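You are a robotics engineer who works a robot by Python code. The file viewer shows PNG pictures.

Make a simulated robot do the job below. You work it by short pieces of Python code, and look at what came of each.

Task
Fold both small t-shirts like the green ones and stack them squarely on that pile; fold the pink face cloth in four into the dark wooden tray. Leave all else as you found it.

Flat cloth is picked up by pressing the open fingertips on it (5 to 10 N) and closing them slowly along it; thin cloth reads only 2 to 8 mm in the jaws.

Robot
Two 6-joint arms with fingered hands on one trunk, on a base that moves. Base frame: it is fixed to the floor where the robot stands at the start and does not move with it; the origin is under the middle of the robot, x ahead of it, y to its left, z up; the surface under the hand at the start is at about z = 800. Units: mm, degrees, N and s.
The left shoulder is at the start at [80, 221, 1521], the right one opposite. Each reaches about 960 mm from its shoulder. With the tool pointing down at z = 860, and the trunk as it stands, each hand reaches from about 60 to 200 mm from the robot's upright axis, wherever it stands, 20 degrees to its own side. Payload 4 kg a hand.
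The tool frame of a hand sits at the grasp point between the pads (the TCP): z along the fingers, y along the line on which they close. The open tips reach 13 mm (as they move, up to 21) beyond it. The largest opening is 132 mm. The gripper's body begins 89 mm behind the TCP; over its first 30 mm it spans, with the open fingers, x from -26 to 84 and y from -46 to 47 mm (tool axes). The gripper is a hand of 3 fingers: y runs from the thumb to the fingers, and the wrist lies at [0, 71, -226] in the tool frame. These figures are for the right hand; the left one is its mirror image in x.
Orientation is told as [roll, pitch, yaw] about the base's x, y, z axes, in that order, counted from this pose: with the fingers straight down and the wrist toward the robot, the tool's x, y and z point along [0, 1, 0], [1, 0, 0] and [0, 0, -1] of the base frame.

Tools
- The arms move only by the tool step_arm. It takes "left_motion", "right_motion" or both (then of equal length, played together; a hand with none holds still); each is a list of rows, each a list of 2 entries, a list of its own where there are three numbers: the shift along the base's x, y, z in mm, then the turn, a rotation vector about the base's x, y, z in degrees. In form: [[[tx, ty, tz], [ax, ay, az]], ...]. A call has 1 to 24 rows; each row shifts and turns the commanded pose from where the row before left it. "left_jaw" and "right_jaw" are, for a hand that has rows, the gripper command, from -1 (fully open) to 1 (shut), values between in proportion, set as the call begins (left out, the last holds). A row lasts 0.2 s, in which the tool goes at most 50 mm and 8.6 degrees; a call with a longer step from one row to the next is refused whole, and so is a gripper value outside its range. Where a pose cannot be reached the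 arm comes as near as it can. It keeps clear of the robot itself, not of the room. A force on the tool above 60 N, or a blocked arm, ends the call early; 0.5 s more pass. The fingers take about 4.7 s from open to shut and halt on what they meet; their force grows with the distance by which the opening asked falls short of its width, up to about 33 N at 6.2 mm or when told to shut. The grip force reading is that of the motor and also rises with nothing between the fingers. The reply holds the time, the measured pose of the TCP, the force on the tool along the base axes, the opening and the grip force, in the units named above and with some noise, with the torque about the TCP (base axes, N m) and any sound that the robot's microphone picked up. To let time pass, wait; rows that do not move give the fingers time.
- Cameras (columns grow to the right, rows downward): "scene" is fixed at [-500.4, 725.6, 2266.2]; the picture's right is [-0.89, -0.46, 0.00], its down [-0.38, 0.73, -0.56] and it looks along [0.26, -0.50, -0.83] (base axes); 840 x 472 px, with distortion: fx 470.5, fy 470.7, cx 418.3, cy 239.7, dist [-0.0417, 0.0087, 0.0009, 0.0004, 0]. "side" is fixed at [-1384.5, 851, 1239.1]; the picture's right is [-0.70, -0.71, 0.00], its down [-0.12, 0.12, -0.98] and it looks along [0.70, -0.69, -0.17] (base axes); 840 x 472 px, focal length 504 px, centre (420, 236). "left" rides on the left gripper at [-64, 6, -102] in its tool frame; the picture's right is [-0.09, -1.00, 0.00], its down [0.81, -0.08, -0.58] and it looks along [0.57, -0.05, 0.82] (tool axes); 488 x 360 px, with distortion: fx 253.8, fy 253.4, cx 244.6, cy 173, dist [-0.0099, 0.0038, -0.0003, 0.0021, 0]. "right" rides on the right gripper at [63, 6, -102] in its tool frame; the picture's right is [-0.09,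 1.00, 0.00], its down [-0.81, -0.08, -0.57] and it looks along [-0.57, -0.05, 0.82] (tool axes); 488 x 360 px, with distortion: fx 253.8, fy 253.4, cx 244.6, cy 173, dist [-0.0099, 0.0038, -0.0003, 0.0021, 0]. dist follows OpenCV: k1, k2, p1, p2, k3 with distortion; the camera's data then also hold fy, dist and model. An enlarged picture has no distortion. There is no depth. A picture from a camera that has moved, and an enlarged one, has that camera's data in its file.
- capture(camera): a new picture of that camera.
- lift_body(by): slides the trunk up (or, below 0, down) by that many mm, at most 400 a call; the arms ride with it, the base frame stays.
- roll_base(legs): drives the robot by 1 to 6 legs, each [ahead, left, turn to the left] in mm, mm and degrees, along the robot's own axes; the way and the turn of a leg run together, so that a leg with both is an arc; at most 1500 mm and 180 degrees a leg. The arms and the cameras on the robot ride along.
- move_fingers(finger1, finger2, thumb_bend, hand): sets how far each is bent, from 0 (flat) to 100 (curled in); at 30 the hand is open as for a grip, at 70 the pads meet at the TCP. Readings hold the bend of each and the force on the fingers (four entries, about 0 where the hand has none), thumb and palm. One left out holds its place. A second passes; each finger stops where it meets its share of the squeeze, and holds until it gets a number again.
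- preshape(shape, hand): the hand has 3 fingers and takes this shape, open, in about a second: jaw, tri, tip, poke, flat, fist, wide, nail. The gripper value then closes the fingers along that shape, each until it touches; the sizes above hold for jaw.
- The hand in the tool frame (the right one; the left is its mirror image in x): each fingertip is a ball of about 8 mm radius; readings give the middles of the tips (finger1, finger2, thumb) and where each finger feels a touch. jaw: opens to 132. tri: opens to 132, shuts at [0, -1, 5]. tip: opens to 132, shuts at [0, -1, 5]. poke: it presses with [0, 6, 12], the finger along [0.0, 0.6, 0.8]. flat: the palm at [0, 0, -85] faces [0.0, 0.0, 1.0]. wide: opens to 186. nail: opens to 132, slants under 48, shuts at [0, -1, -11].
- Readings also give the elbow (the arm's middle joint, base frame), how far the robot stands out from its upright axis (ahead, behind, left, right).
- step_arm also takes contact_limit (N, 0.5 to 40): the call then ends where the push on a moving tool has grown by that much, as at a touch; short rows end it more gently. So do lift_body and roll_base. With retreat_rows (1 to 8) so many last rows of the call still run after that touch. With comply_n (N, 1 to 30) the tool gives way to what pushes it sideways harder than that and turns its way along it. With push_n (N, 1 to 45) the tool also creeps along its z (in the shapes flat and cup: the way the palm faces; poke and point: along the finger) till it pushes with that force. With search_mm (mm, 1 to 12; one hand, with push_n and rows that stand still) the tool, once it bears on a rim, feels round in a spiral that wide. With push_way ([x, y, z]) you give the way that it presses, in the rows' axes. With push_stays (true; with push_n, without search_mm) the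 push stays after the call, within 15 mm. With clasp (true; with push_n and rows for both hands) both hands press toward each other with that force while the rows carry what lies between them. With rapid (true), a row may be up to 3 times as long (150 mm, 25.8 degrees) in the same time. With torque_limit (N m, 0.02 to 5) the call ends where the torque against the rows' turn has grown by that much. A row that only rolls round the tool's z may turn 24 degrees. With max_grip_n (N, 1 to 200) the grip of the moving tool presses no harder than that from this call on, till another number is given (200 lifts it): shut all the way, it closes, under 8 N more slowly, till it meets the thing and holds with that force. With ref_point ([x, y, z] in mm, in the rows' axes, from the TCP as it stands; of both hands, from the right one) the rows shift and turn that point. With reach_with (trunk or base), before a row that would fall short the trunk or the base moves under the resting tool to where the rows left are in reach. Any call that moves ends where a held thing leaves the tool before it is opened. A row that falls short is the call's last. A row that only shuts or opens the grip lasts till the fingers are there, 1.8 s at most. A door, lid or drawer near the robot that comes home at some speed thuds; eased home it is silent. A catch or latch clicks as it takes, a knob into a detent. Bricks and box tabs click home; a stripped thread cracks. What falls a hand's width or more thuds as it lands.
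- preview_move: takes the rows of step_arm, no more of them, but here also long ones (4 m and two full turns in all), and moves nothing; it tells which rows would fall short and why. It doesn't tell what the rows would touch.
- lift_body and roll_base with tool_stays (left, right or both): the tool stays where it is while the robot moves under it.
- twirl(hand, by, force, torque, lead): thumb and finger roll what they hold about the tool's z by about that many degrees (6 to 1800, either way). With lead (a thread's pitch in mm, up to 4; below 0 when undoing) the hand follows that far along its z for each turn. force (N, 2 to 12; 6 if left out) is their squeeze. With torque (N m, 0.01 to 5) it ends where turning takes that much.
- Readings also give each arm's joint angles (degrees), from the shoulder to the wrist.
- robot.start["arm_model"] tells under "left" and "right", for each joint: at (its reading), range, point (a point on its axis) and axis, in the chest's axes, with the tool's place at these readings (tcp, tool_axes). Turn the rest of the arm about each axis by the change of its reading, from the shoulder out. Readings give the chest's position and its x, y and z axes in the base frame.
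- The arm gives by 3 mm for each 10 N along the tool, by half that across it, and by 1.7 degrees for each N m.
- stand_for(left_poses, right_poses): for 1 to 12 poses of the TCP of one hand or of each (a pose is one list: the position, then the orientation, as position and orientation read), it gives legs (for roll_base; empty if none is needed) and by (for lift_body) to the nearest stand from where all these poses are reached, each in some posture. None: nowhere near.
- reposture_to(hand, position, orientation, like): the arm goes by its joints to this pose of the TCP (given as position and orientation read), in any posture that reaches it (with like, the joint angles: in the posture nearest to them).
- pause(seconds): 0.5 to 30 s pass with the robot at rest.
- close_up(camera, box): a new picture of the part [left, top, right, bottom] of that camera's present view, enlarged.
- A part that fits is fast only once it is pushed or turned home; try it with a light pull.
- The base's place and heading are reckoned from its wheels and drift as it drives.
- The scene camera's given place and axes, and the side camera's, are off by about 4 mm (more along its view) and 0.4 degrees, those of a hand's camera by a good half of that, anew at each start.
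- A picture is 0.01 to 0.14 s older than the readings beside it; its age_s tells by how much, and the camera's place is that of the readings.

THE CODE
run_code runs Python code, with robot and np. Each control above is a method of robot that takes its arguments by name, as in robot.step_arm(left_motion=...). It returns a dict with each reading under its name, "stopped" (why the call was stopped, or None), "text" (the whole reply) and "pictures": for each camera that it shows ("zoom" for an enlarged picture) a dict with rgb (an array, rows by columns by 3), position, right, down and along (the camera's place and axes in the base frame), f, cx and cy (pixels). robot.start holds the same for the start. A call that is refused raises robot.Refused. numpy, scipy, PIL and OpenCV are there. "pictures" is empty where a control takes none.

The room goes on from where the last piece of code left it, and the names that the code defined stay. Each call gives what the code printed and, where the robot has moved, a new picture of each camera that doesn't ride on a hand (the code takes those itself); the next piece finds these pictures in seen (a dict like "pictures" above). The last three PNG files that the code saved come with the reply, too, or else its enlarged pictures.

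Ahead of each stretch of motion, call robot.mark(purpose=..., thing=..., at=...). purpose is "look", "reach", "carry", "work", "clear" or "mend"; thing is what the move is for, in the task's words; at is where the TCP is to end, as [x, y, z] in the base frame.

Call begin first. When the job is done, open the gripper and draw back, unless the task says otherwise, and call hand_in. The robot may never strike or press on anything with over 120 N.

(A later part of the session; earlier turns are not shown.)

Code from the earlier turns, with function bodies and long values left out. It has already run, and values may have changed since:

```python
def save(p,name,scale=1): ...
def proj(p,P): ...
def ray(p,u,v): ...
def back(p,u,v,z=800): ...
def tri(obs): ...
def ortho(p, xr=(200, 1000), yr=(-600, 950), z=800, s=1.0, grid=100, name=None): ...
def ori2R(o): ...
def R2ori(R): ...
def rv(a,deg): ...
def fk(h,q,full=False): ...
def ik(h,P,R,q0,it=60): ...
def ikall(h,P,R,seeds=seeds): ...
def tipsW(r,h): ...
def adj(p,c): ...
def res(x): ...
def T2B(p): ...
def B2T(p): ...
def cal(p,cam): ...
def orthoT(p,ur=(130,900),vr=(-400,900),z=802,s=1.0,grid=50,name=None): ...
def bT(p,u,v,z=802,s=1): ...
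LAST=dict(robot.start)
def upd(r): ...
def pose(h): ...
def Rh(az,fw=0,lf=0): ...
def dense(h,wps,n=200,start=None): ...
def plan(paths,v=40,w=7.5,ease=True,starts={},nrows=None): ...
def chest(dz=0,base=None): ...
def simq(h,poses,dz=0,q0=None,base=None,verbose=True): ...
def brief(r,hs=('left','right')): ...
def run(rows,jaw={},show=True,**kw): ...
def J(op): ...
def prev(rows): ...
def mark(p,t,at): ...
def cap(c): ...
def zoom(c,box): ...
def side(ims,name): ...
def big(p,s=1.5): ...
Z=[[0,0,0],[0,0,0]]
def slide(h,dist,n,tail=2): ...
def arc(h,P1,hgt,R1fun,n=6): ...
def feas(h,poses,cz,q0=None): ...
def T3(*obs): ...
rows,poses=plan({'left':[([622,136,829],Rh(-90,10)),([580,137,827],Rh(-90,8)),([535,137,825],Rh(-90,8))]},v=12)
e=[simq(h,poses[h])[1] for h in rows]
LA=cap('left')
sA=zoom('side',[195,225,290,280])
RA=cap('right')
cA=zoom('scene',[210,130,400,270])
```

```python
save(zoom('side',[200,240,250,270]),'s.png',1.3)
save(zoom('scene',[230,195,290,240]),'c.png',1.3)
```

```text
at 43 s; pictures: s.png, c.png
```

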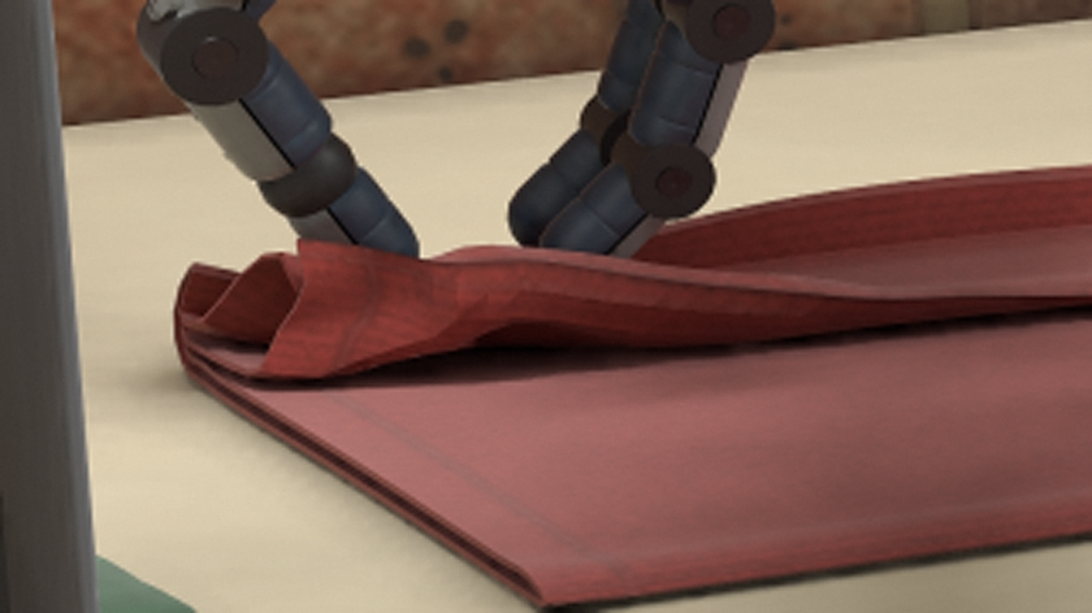

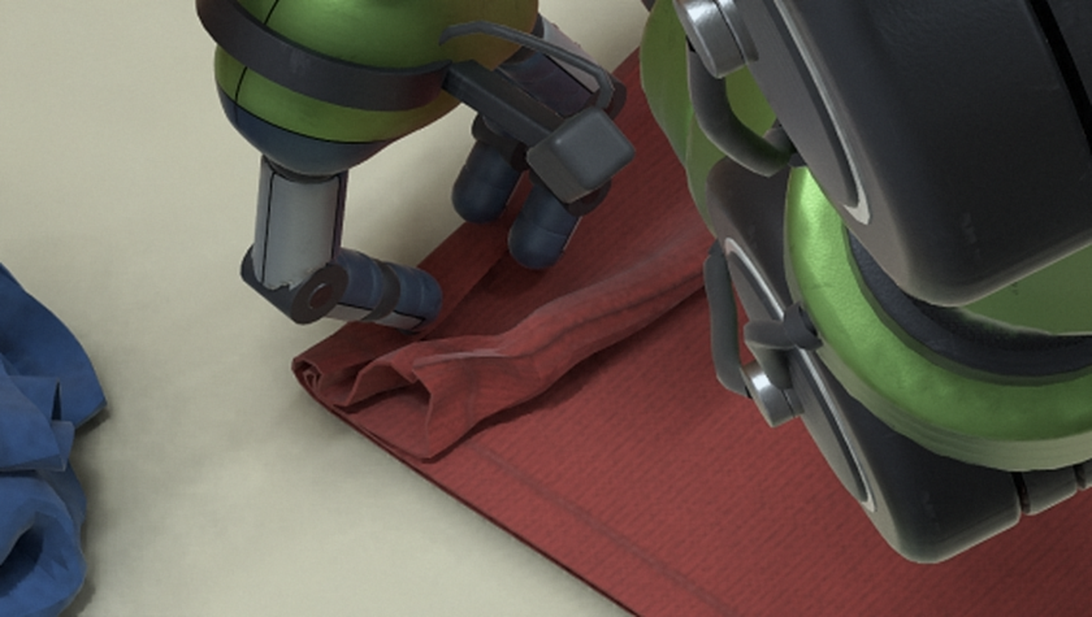

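```python
mark('mend','red t-shirt',[553,166,826])
rows,poses=plan({'left':[([575,145,858],Rh(-110,4)),([556,165,858],Rh(-165,0)),([554,166,826],Rh(-170,0))]},v=25)
q,e,_=simq('left',poses['left']);assert e<2
p2=[([565,168,870],Rh(-170,0)),([600,170,895],Rh(-170,0)),([650,170,875],Rh(-170,0)),([672,170,852],Rh(-170,0)),([622,170,874],Rh(-170,10)),([575,170,860],Rh(-170,25)),([548,170,832],Rh(-170,38))]
rows2,poses2=plan({'left':p2},v=25,starts={'left':poses['left'][-1]});simq('left',poses2['left'],q0=q)
r=run(rows,jaw={'left':J(38)})
LA=cap('left');cB=zoom('scene',[230,195,290,240])
side([big(LA),cB],'h.png')
```

```text
left err 0.4 margins [ 79.  77.  57. 123.  26.  17.] maxstep 9 q [ -20.   11.    0.   78.  -16.  -53. -155.] | wrist u<=543 v 68..153 elbow u>=146 v 170..211 z>=1090
left err 0.5 margins [84. 60. 52. 78. 54. 13.] maxstep 28 q [-23.  -6.   0.  84. -86. -19. -84.] | wrist u<=596 v 154..157 elbow u>=35 v 200..230 z>=1073
t 45.9 stopped: None
  left [554.3 166.4 825.9] az -170 zdir [ 0.  0. -1.] F [-1.   0.1 -1. ] open 37.4 grip 0.0 ff [0.0, 0.0, 0.0, 0.1, 0.0, 0.0]
at 46 s; pictures: scene, side, h.png
```

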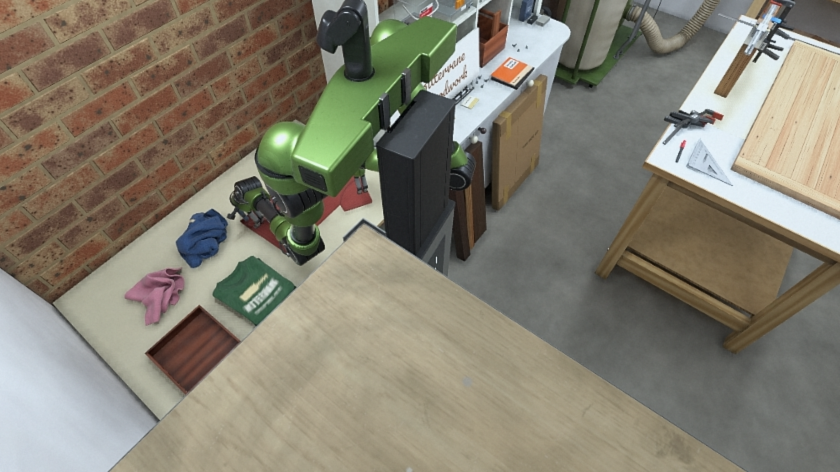

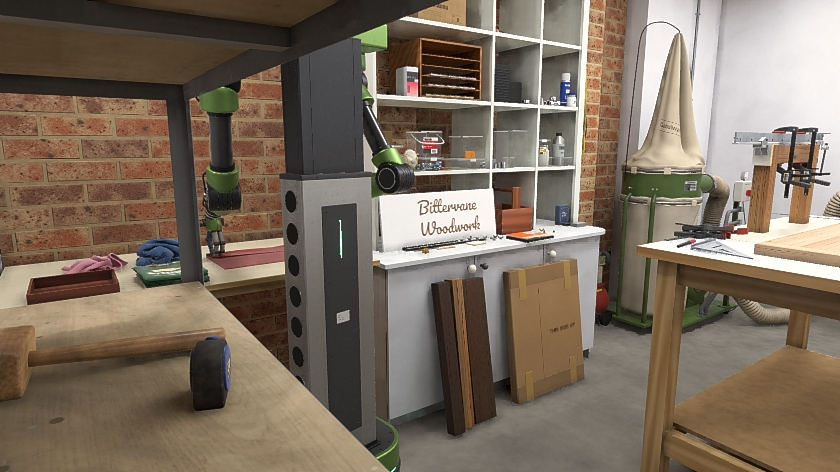

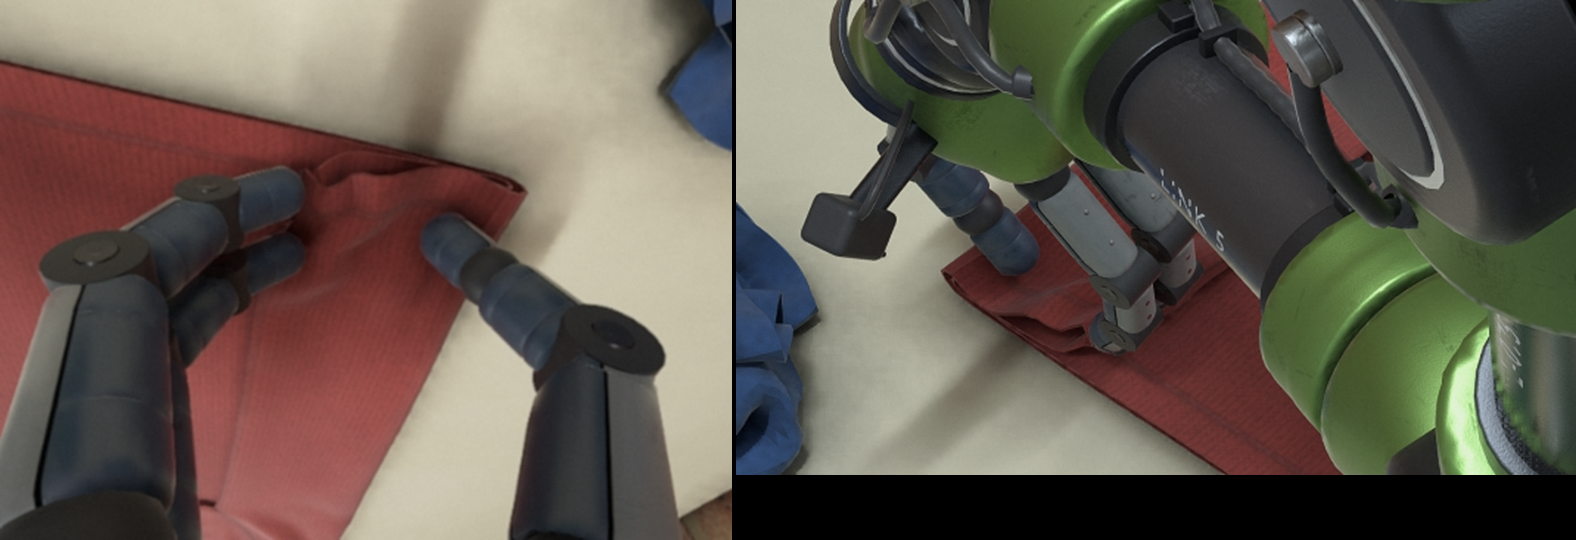

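```python
side([orthoT(LA,(460,680),(-60,220),s=3,z=810),zoom('side',[200,240,250,270])],'o.png')
print(B2T(tipsW(LAST,'left').T).T.round(1))
```

```text
[[525.6 173.3 820.1]
 [529.8 150.8 821.1]
 [581.7 171.4 821.7]]
at 46 s; pictures: o.png
```

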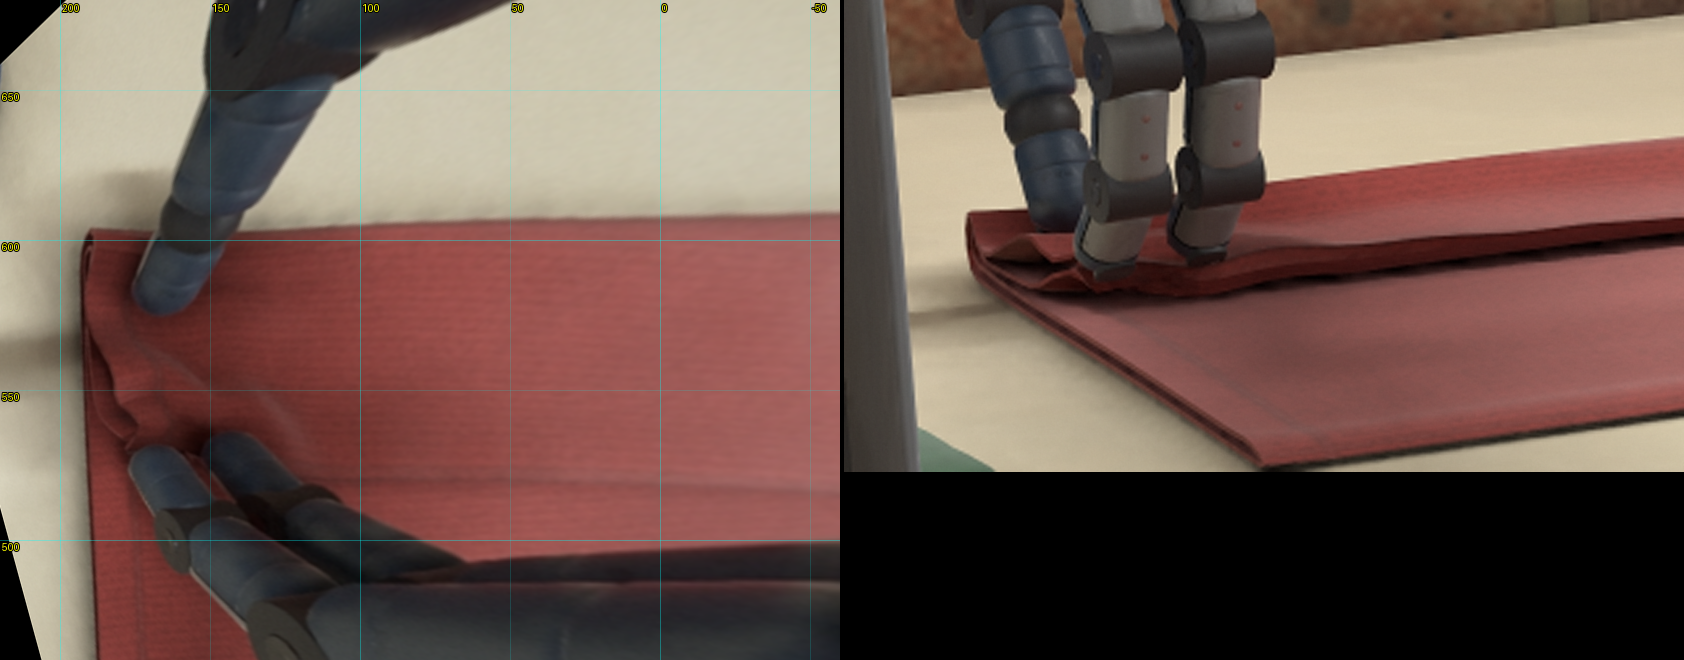

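```python
def tipsT(h,op):
    y=op/2+8.2
    return np.array([[12,y-.7,4.9],[-12,y-.7,4.9],[0,-y-.8,3.9]])
for lf in(4,6,8):
    R=Rh(90,30,lf);print(lf,(tipsT('left',36)@R.T).round(1).tolist())
Rg=Rh(90,30,6)
mark('reach','red t-shirt',[362,150,820])
p={'left':[([550,166,875],Rh(-160,0)),([510,160,905],Rh(-90,18)),([450,152,905],Rh(0,42)),([385,150,895],Rh(60,38,3)),([358,150,880],Rg)]}
rows,poses=plan(p,v=40,w=8.2)
q,e,_=simq('left',poses['left']);print(len(rows['left']));prev(rows)
```

```text
4 [[-7.9, 26.2, -8.4], [12.8, 25.3, 3.5], [1.9, -26.7, -5.3]]
6 [[-7.9, 26.4, -7.5], [12.8, 25.2, 4.4], [1.9, -26.5, -6.2]]
8 [[-7.9, 26.7, -6.6], [12.8, 25.0, 5.3], [1.9, -26.3, -7.1]]
left err 0.3 margins [ 78.  39.  27. 120.   5.  21.] maxstep 9 q [-18. -27.   0. 120.  34. -66.  79.] | wrist u<=484 v 92..200 elbow u>=-95 v 202..248 z>=1073
33
every row is in reach
left fingertips at the last pose, as now bent (base frame): [[395.0, 109.0, 885.0], [375.0, 114.0, 873.0], [375.0, 58.0, 874.0]]
at 46 s; pictures: scene, side
```

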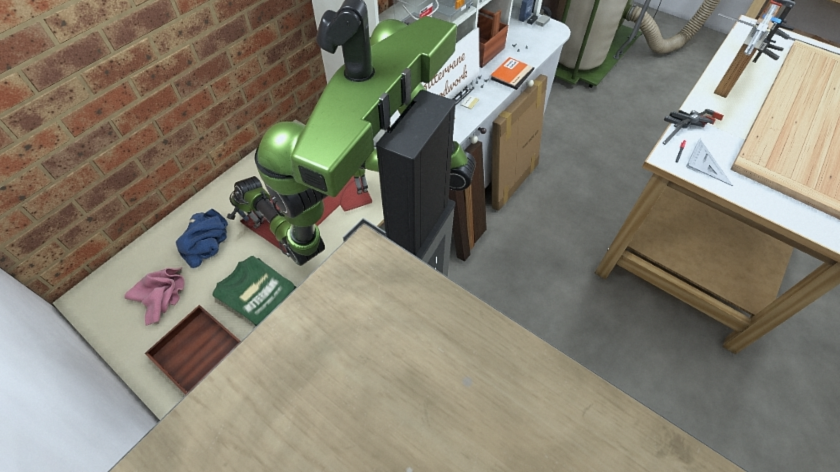

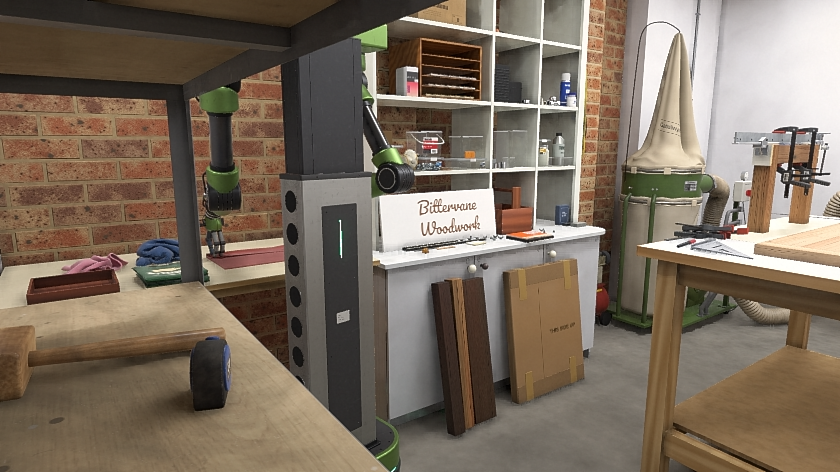

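```python
r=run(rows,jaw={'left':J(36)})
LA=cap('left');RA=cap('right')
side([big(LA),big(RA)],'h.png')
side([orthoT(LA,(280,480),(40,240),s=3,z=803),orthoT(RA,(220,420),(-290,-70),s=3,z=803)],'o.png')
```

```text
t 54.5 stopped: None
  left [358.1 149.6 880.4] az 90 zdir [ 0.5   0.09 -0.86] F [-1.5  0.4 -2.2] open 35.7 grip 0.0 ff [0.0, 0.1, 0.1, 0.1, 0.0, 0.0]
at 54 s; pictures: scene, side, h.png, o.png
```

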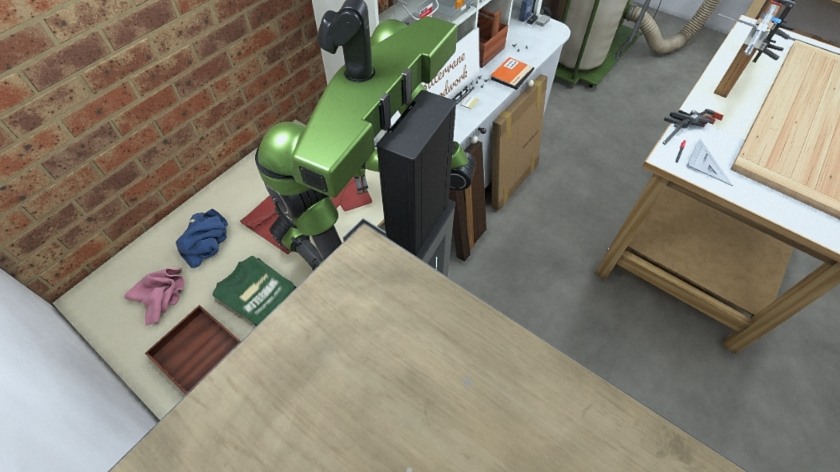

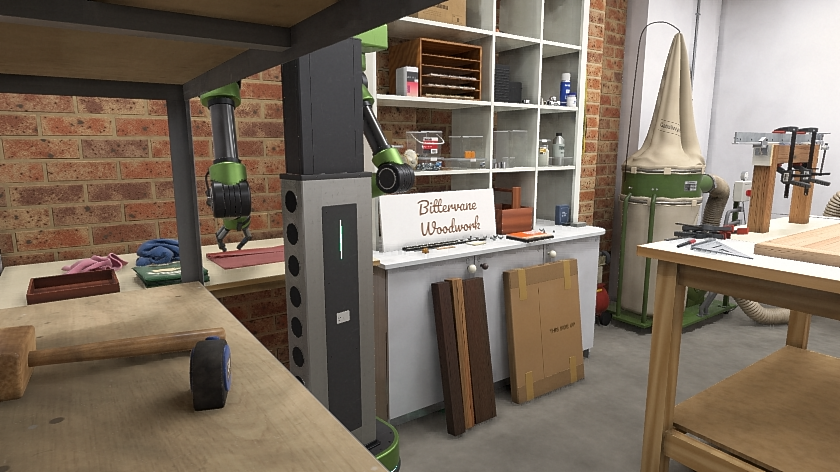

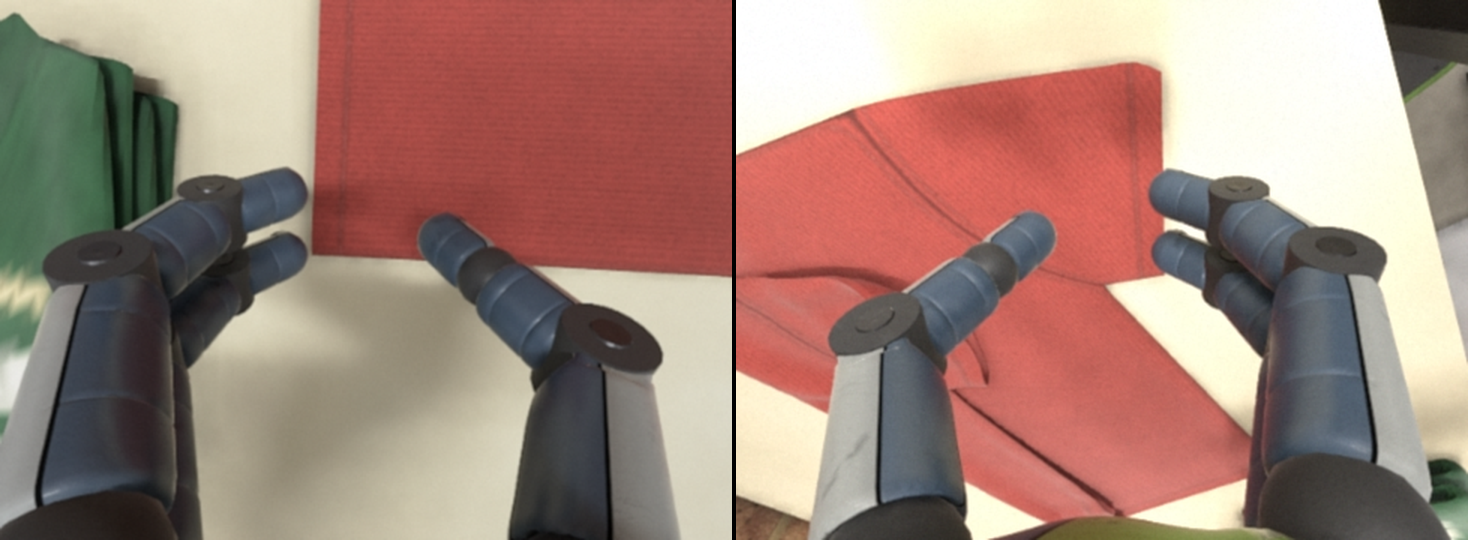

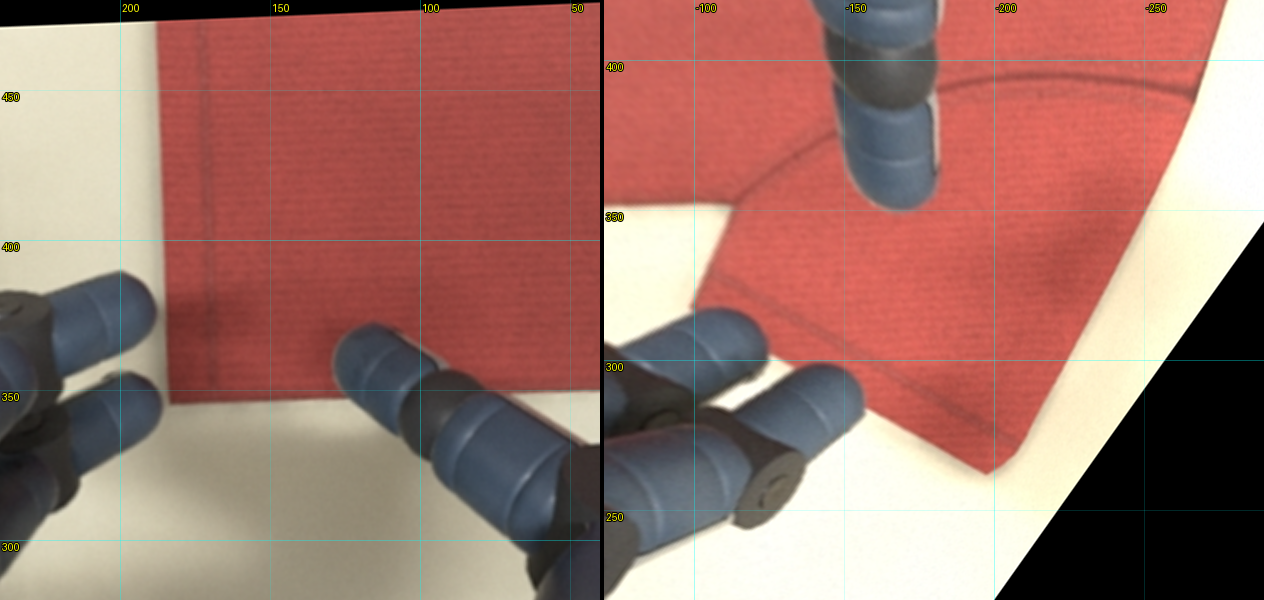

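```python
Rg=Rh(90,30,7)
rows,poses=plan({'left':[([358,150.5,845],Rg),([358,150.5,821],Rg)],'right':[([309,-172,845],Rh(150)),([309,-172,819.5],Rh(150))]},v=30)
e=[simq(h,poses[h])[1] for h in rows];assert max(e)<2
r=run(rows,show=False)
r=run({'left':[Z]*4,'right':[Z]*4},push_n=5.5)
r=run({'left':slide('left',-19,6,2),'right':slide('right',-17,6,2)},jaw={'left':1,'right':1},push_n=5.5)
LA=cap('left');RA=cap('right')
side([big(LA),big(RA)],'h.png')
side([orthoT(LA,(280,480),(40,240),s=3,z=803),orthoT(RA,(220,420),(-290,-70),s=3,z=803)],'o.png')
save(zoom('side',[195,225,290,280]),'s.png',1.3)
```

```text
left err 0.2 margins [ 88.  40.  28. 128.  50.  93.] maxstep 4 q [-19. -25.   0. 110.  36. -58.  74.] | wrist u<=245 v 196..199 elbow u>=-94 v 249..249 z>=1094
right err 0.2 margins [ 90.  28.  18. 127.  45.  52.] maxstep 4 q [ -17.  -35.    0.  119.  -37.  -64. -113.] | wrist u<=247 v -144..-136 elbow u>=-67 v -290..-287 z>=1120
t 57.0 stopped: None
  left [360.5 150.8 817.2] az 90 zdir [ 0.5   0.1  -0.86] F [-3.9  0.   4.9] open 36.4 grip 0.1 ff [0.1, 0.0, 0.0, 0.0, 5.5, 0.0]
  right [ 308.8 -171.5  816.2] az 150 zdir [ 0.    0.01 -1.  ] F [0.1 0.8 4.1] open 32.4 grip 0.2 ff [0.0, 0.1, 0.0, 0.1, 0.0, 0.0]
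t 59.3 stopped: None
  left [362.5 133.3 815.7] az 90 zdir [ 0.5   0.11 -0.86] F [-0.6  1.7  3.9] open 0.9 grip 32.7 ff [0.0, 1.3, 0.1, 0.1, 0.1, 0.0]
  right [ 324.3 -179.8  816.4] az 150 zdir [ 0. -0. -1.] F [0.6 0.9 3.2] open 0.0 grip 33.0 ff [0.1, 0.0, 0.0, 0.0, 0.1, 0.1]
at 60 s; pictures: scene, side, h.png, o.png, s.png
```

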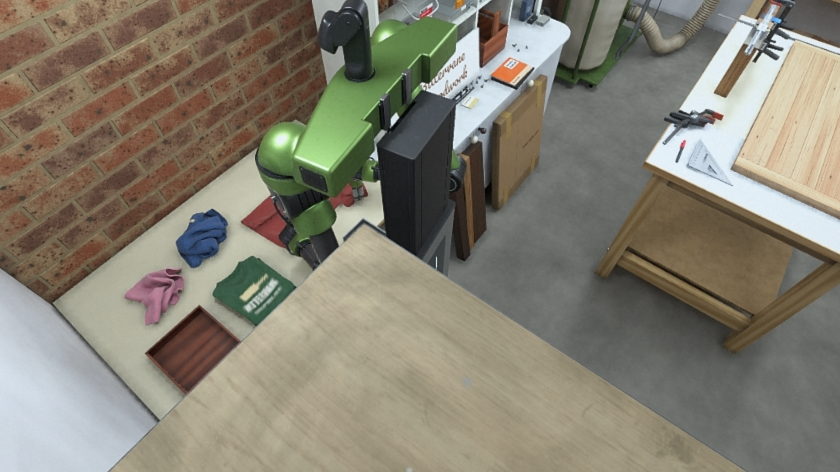

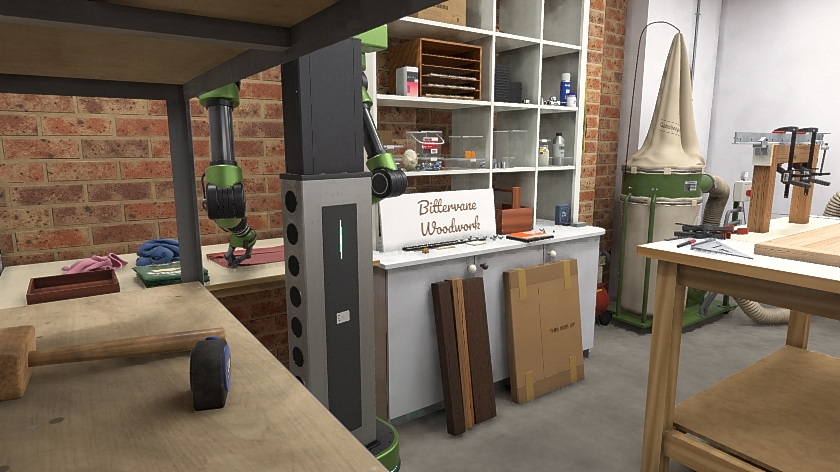

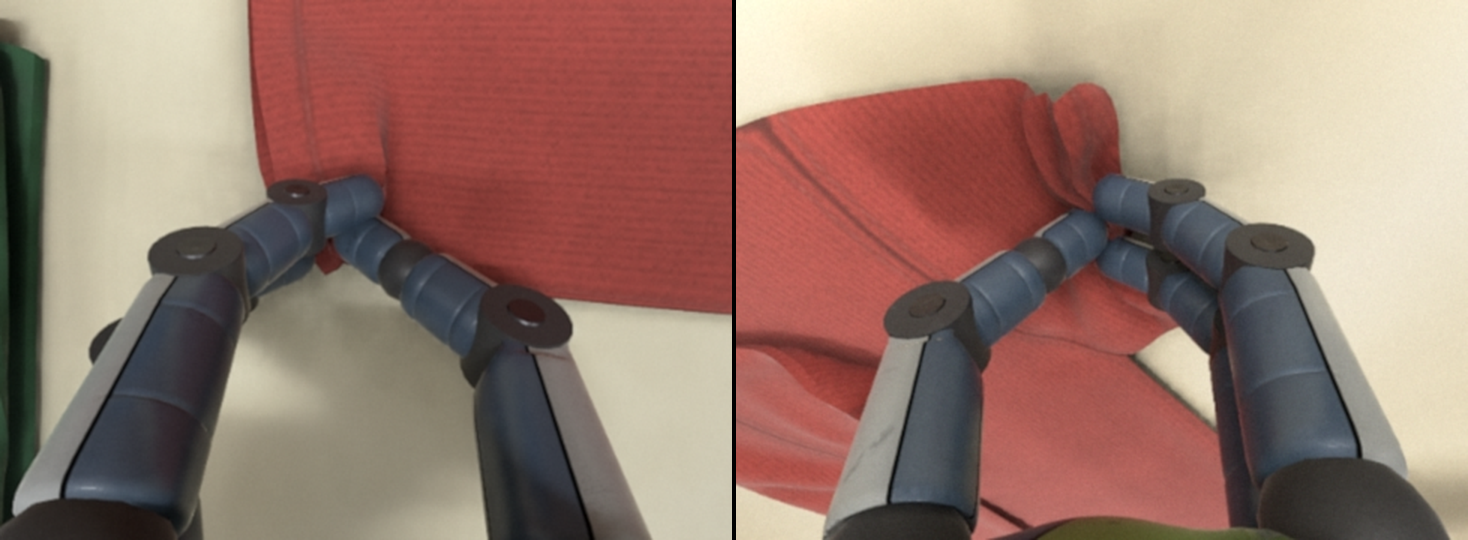

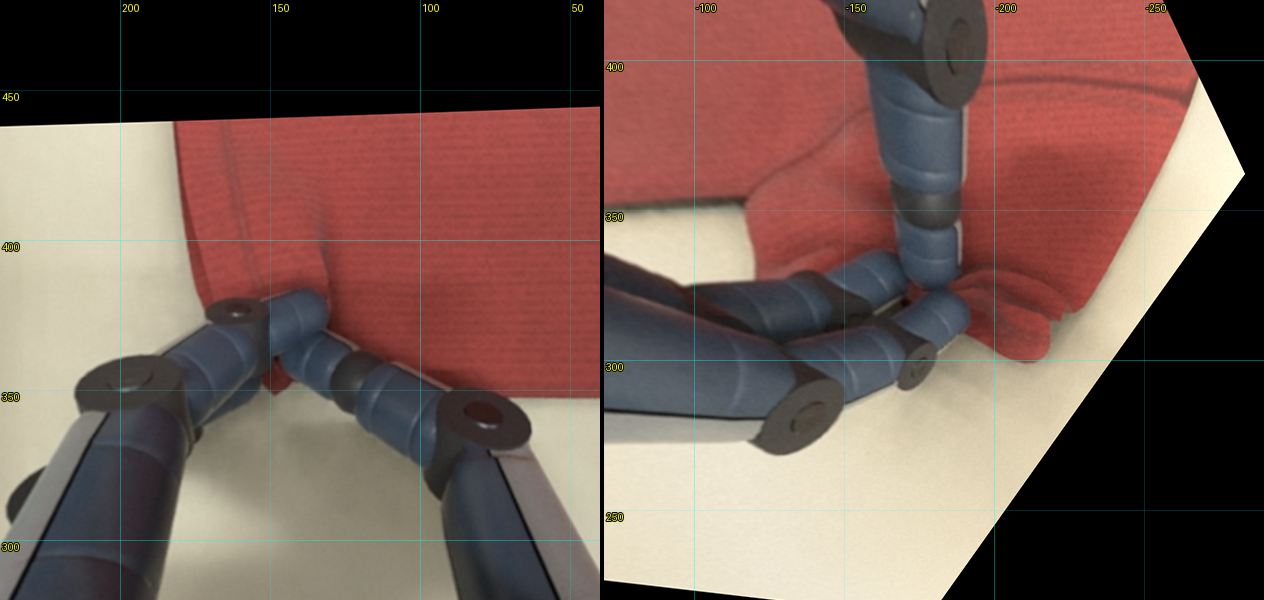

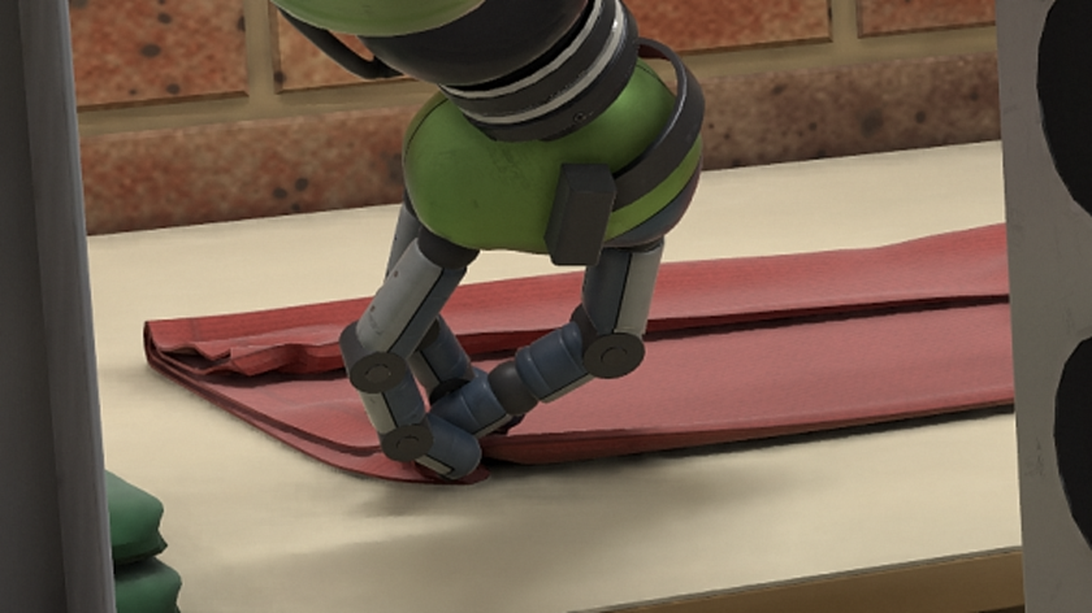

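```python
mark('work','red t-shirt',[475,145,846])
rows,poses=plan({'left':[([368,138,838],Rh(92,20,5))],'right':[([328,-178,850],Rh(150,-3))]},v=15)
r=run(rows)
LA=cap('left');RA=cap('right')
side([big(LA),big(RA)],'h.png')
save(zoom('side',[195,225,290,280]),'s.png',1.3)
```

```text
t 61.3 stopped: None
  left [368.2 138.2 835.2] az 92 zdir [ 0.34  0.08 -0.94] F [-0.9  0.4 -1.9] open 0.0 grip 15.9 ff [0.1, 0.1, 0.1, 0.1, 0.1, 0.1]
  right [ 327.4 -178.3  848.2] az 150 zdir [-0.06  0.01 -1.  ] F [ 0.7  0.1 -0.4] open 0.0 grip 32.8 ff [0.0, 0.0, 0.0, 0.0, 0.0, 0.0]
at 62 s; pictures: scene, side, h.png, s.png
```

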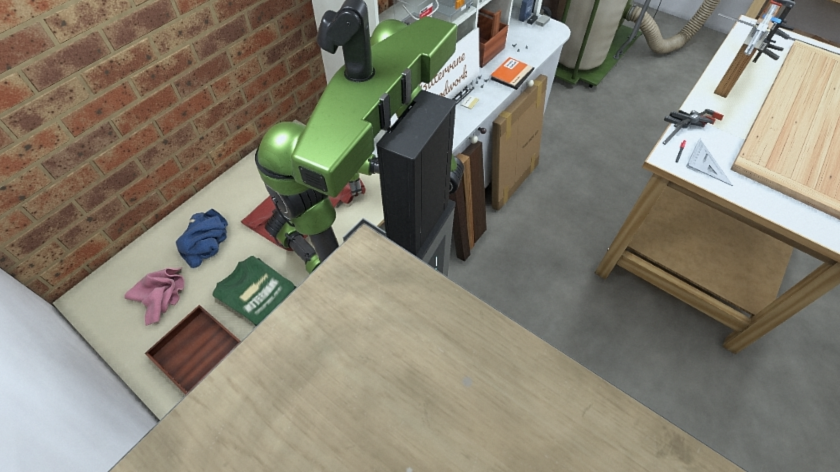

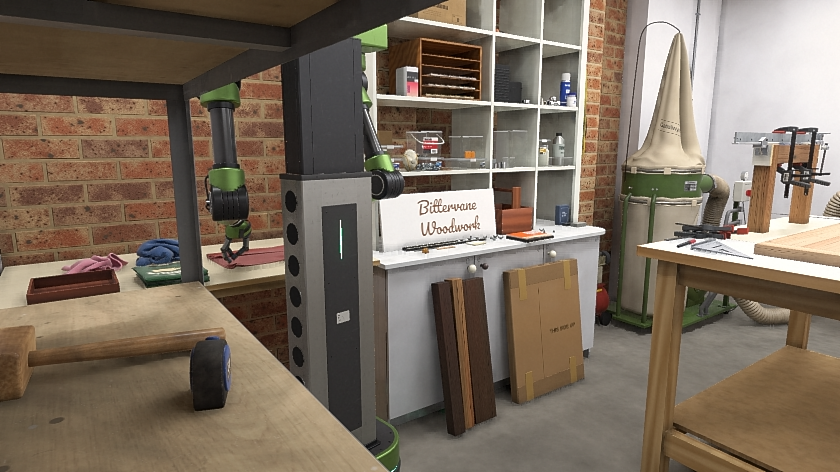

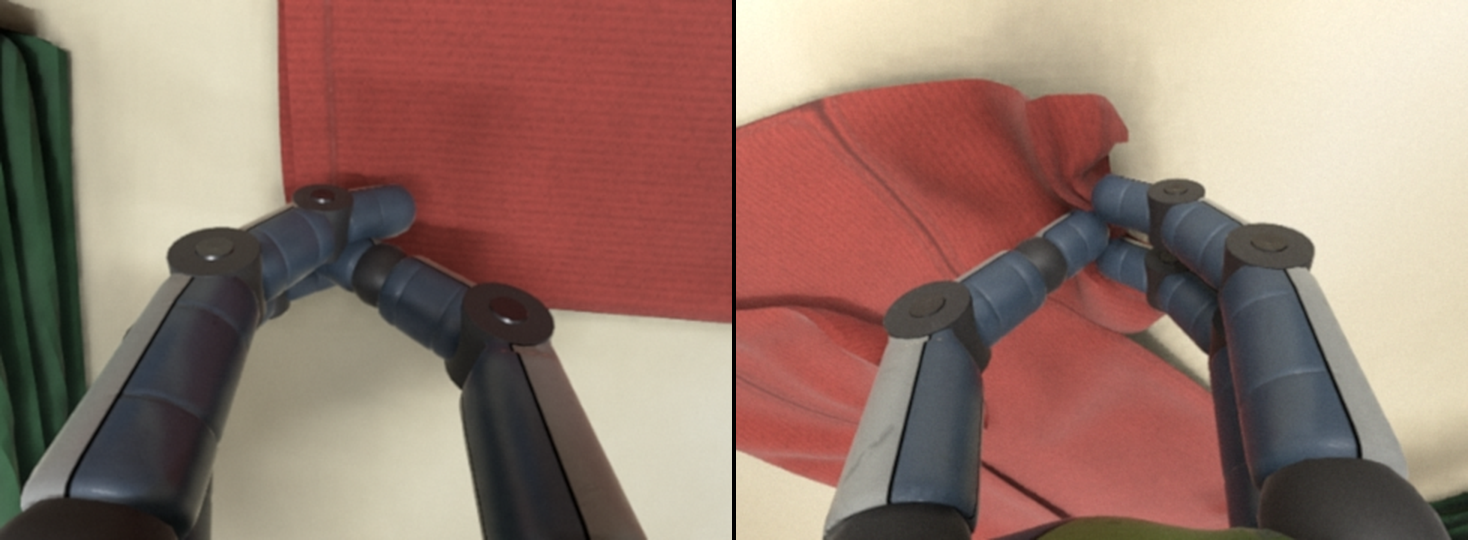

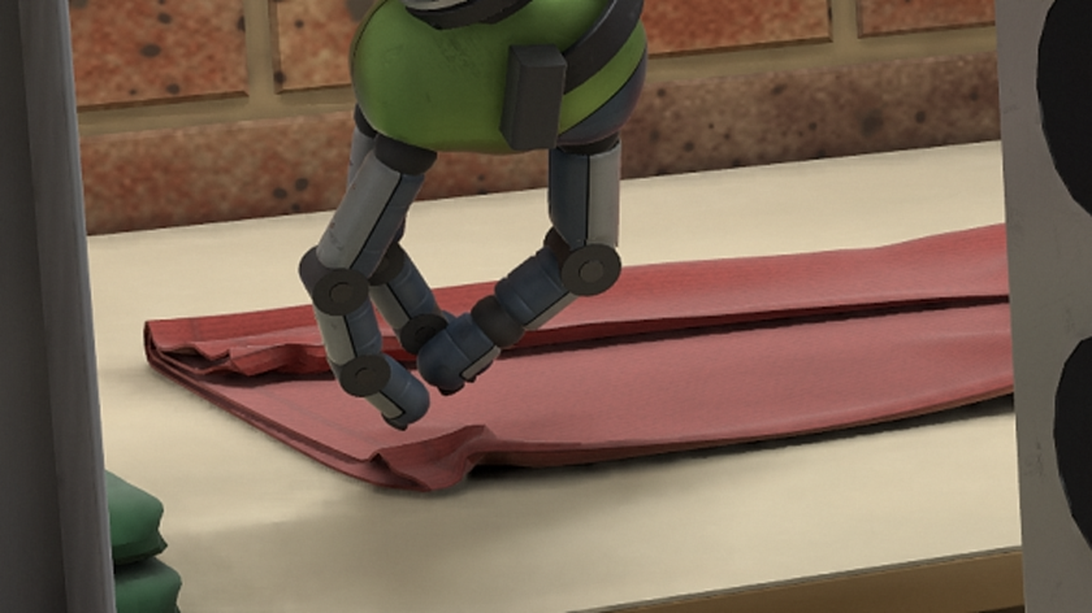

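```python
mark('mend','red t-shirt',[360,148,817])
rows,poses=plan({'left':[([360,146,842],Rh(97,0,0))]},v=15,w=4,nrows=9)
e=[simq(h,poses[h])[1] for h in rows];assert max(e)<2
r=run(rows,jaw={'left':J(42)})
LA=cap('left')
side([big(LA),orthoT(LA,(290,440),(70,220),s=3.6,z=804)],'h.png')
```

```text
left err 0.3 margins [ 89.  47.  37. 125.  27.  71.] maxstep 3 q [-13. -10.   0. 105.  39. -88. 101.] | wrist u<=351 v 192..216 elbow u>=-46 v 231..242 z>=1074
t 64.7 stopped: None
  left [360.3 145.4 841.5] az 97 zdir [-0.01 -0.   -1.  ] F [-0.6  0.4 -1.3] open 43.0 grip 0.0 ff [0.0, 0.0, 0.0, 0.0, 0.0, 0.1]
at 65 s; pictures: scene, side, h.png
```

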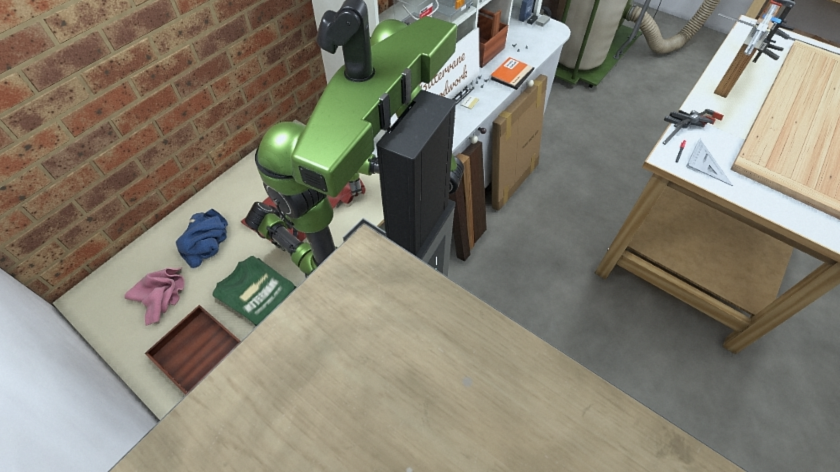

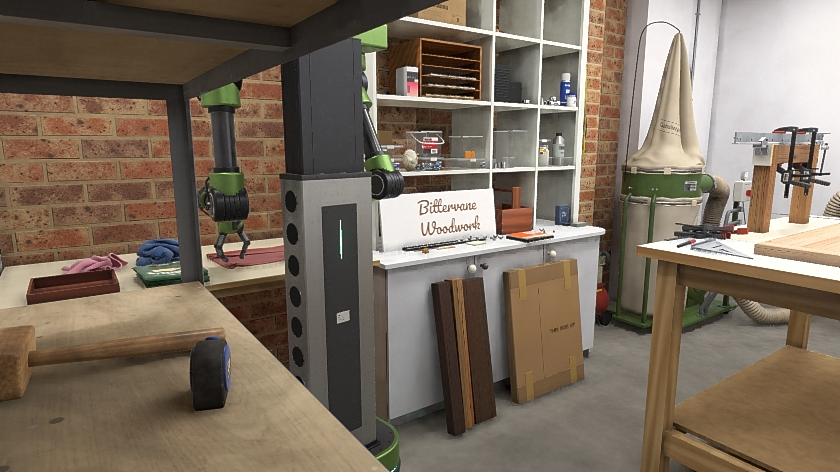

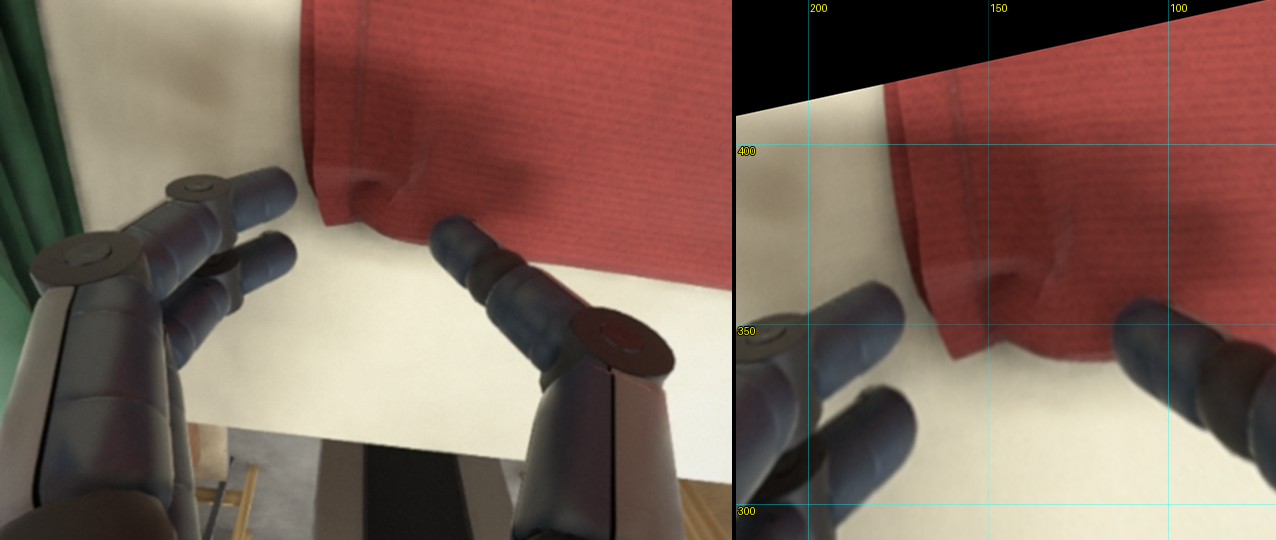

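```python
rows,poses=plan({'left':[([361,130,820],Rh(94))]},v=14)
r=run(rows,show=False)
r=run({'left':[Z]*4},push_n=6)
r=run({'left':slide('left',-8,6,3)},jaw={'left':1},push_n=6)
print(r['left_fingertips'])
LA=cap('left')
side([big(LA),zoom('side',[195,225,290,280])],'h.png')
```

```text
t 69.2 stopped: None
  left [361.2 129.7 815.1] az 94 zdir [ 0.01  0.   -1.  ] F [-1.7  1.7  8.3] open 43.5 grip 0.1 ff [0.1, 0.0, 0.0, 0.1, 0.0, 0.0]
t 71.7 stopped: None
  left [362.9 122.4 816.1] az 94 zdir [ 0.01 -0.   -1.  ] F [-0.3  1.4  7.4] open 0.0 grip 4.7 ff [0.0, 0.0, 0.1, 0.0, 0.0, 0.0]
[[-11.8, 7.6, 6.1], [12.7, 7.0, 6.1], [0.0, -10.1, 5.3]]
at 72 s; pictures: scene, side, h.png
```

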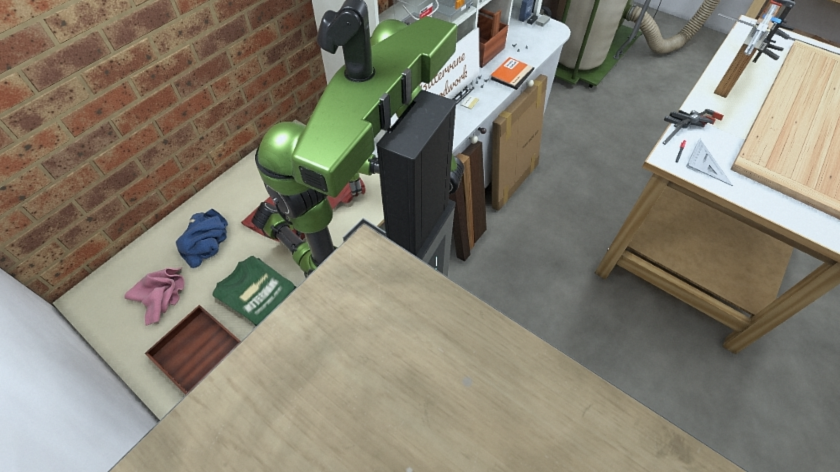

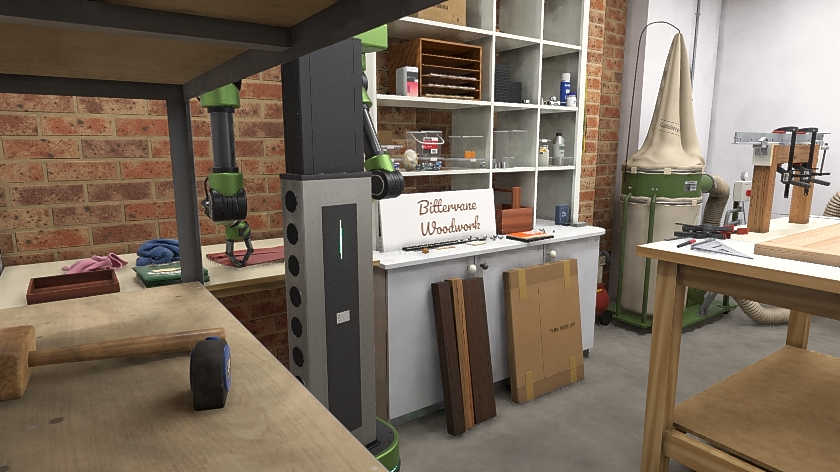

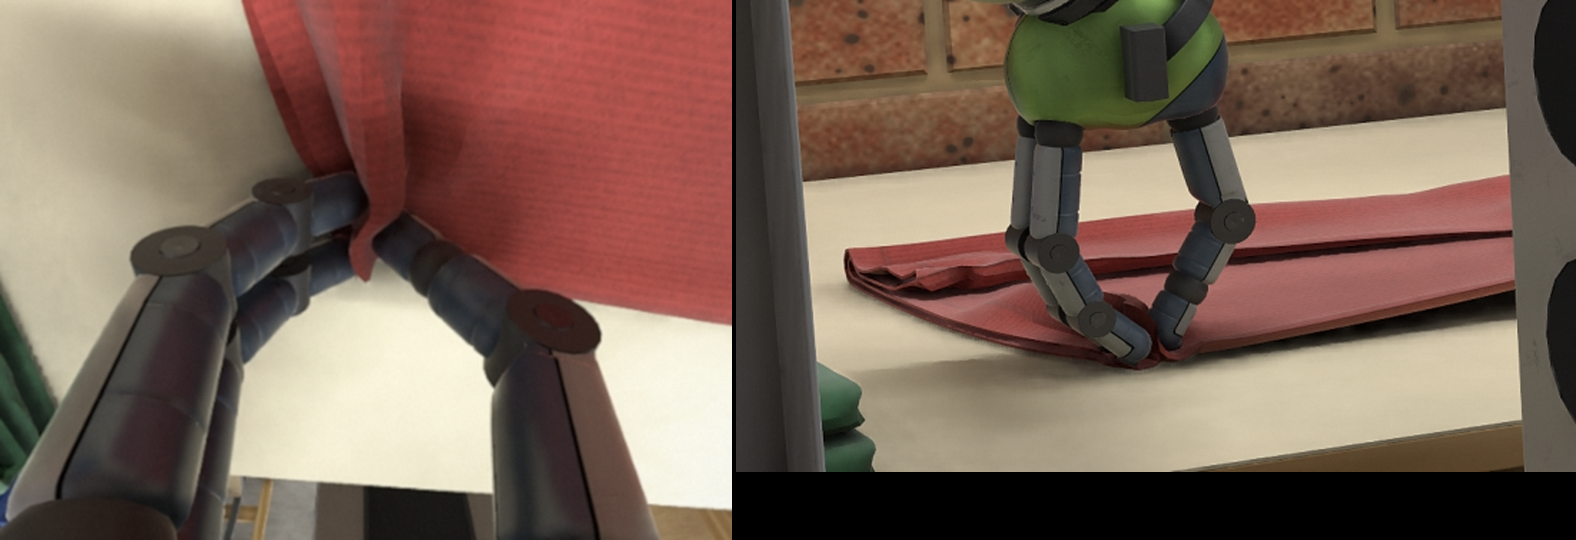

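```python
mark('work','red t-shirt',[478,140,842])
paths={'left':[([372,130,838],Rh(95,-5)),([400,136,854],Rh(97,-13)),([430,139,859],Rh(100,-22)),([458,140,853],Rh(103,-31)),([478,140,842],Rh(104,-37))],
       'right':[([345,-177,876],Rh(150,-7)),([390,-176,908],Rh(150,-15)),([440,-175,918],Rh(150,-24)),([505,-174,896],Rh(150,-33)),([552,-174,852],Rh(150,-40))]}
rows,poses=plan(paths,v=22)
e=[simq(h,poses[h])[1] for h in rows];assert max(e)<2
rows={h:[Z]*2+v for h,v in rows.items()}
r=run(rows)
sA=zoom('side',[195,225,290,280]);LA=cap('left');RA=cap('right');cA=zoom('scene',[210,130,400,270])
save(sA,'s.png',1.3);side([big(LA),big(RA)],'h.png')
side([orthoT(cA,(300,700),(-380,260),s=1.3,z=807),orthoT(RA,(350,650),(-380,-80),s=2,z=808)],'o.png')
```

```text
left err 0.4 margins [ 91.  58.  36. 123.  14.  54.] maxstep 8 q [-12.  35.   0.  38.  40. -96. 115.] | wrist u<=600 v 196..208 elbow u>=23 v 220..231 z>=1073
right err 0.0 margins [ 98.  35.  22. 135.  14.  21.] maxstep 10 q [   3.   27.    0.   58.  -18.  -91. -149.] | wrist u<=650 v -143..-138 elbow u>=-35 v -257..-179 z>=1073
t 75.9 stopped: None
  left [477.4 139.5 837.6] az 101 zdir [-0.61 -0.   -0.8 ] F [ 0.  -1.9  0.8] open 0.0 grip 33.0 ff [0.0, 0.1, 0.1, 0.0, 0.1, 0.0]
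  right [ 553.  -174.5  851.2] az 143 zdir [-0.64 -0.   -0.77] F [1.  1.4 0.5] open 0.0 grip 32.9 ff [0.0, 0.1, 0.0, 0.1, 0.0, 0.0]
at 76 s; pictures: scene, side, s.png, h.png, o.png
```

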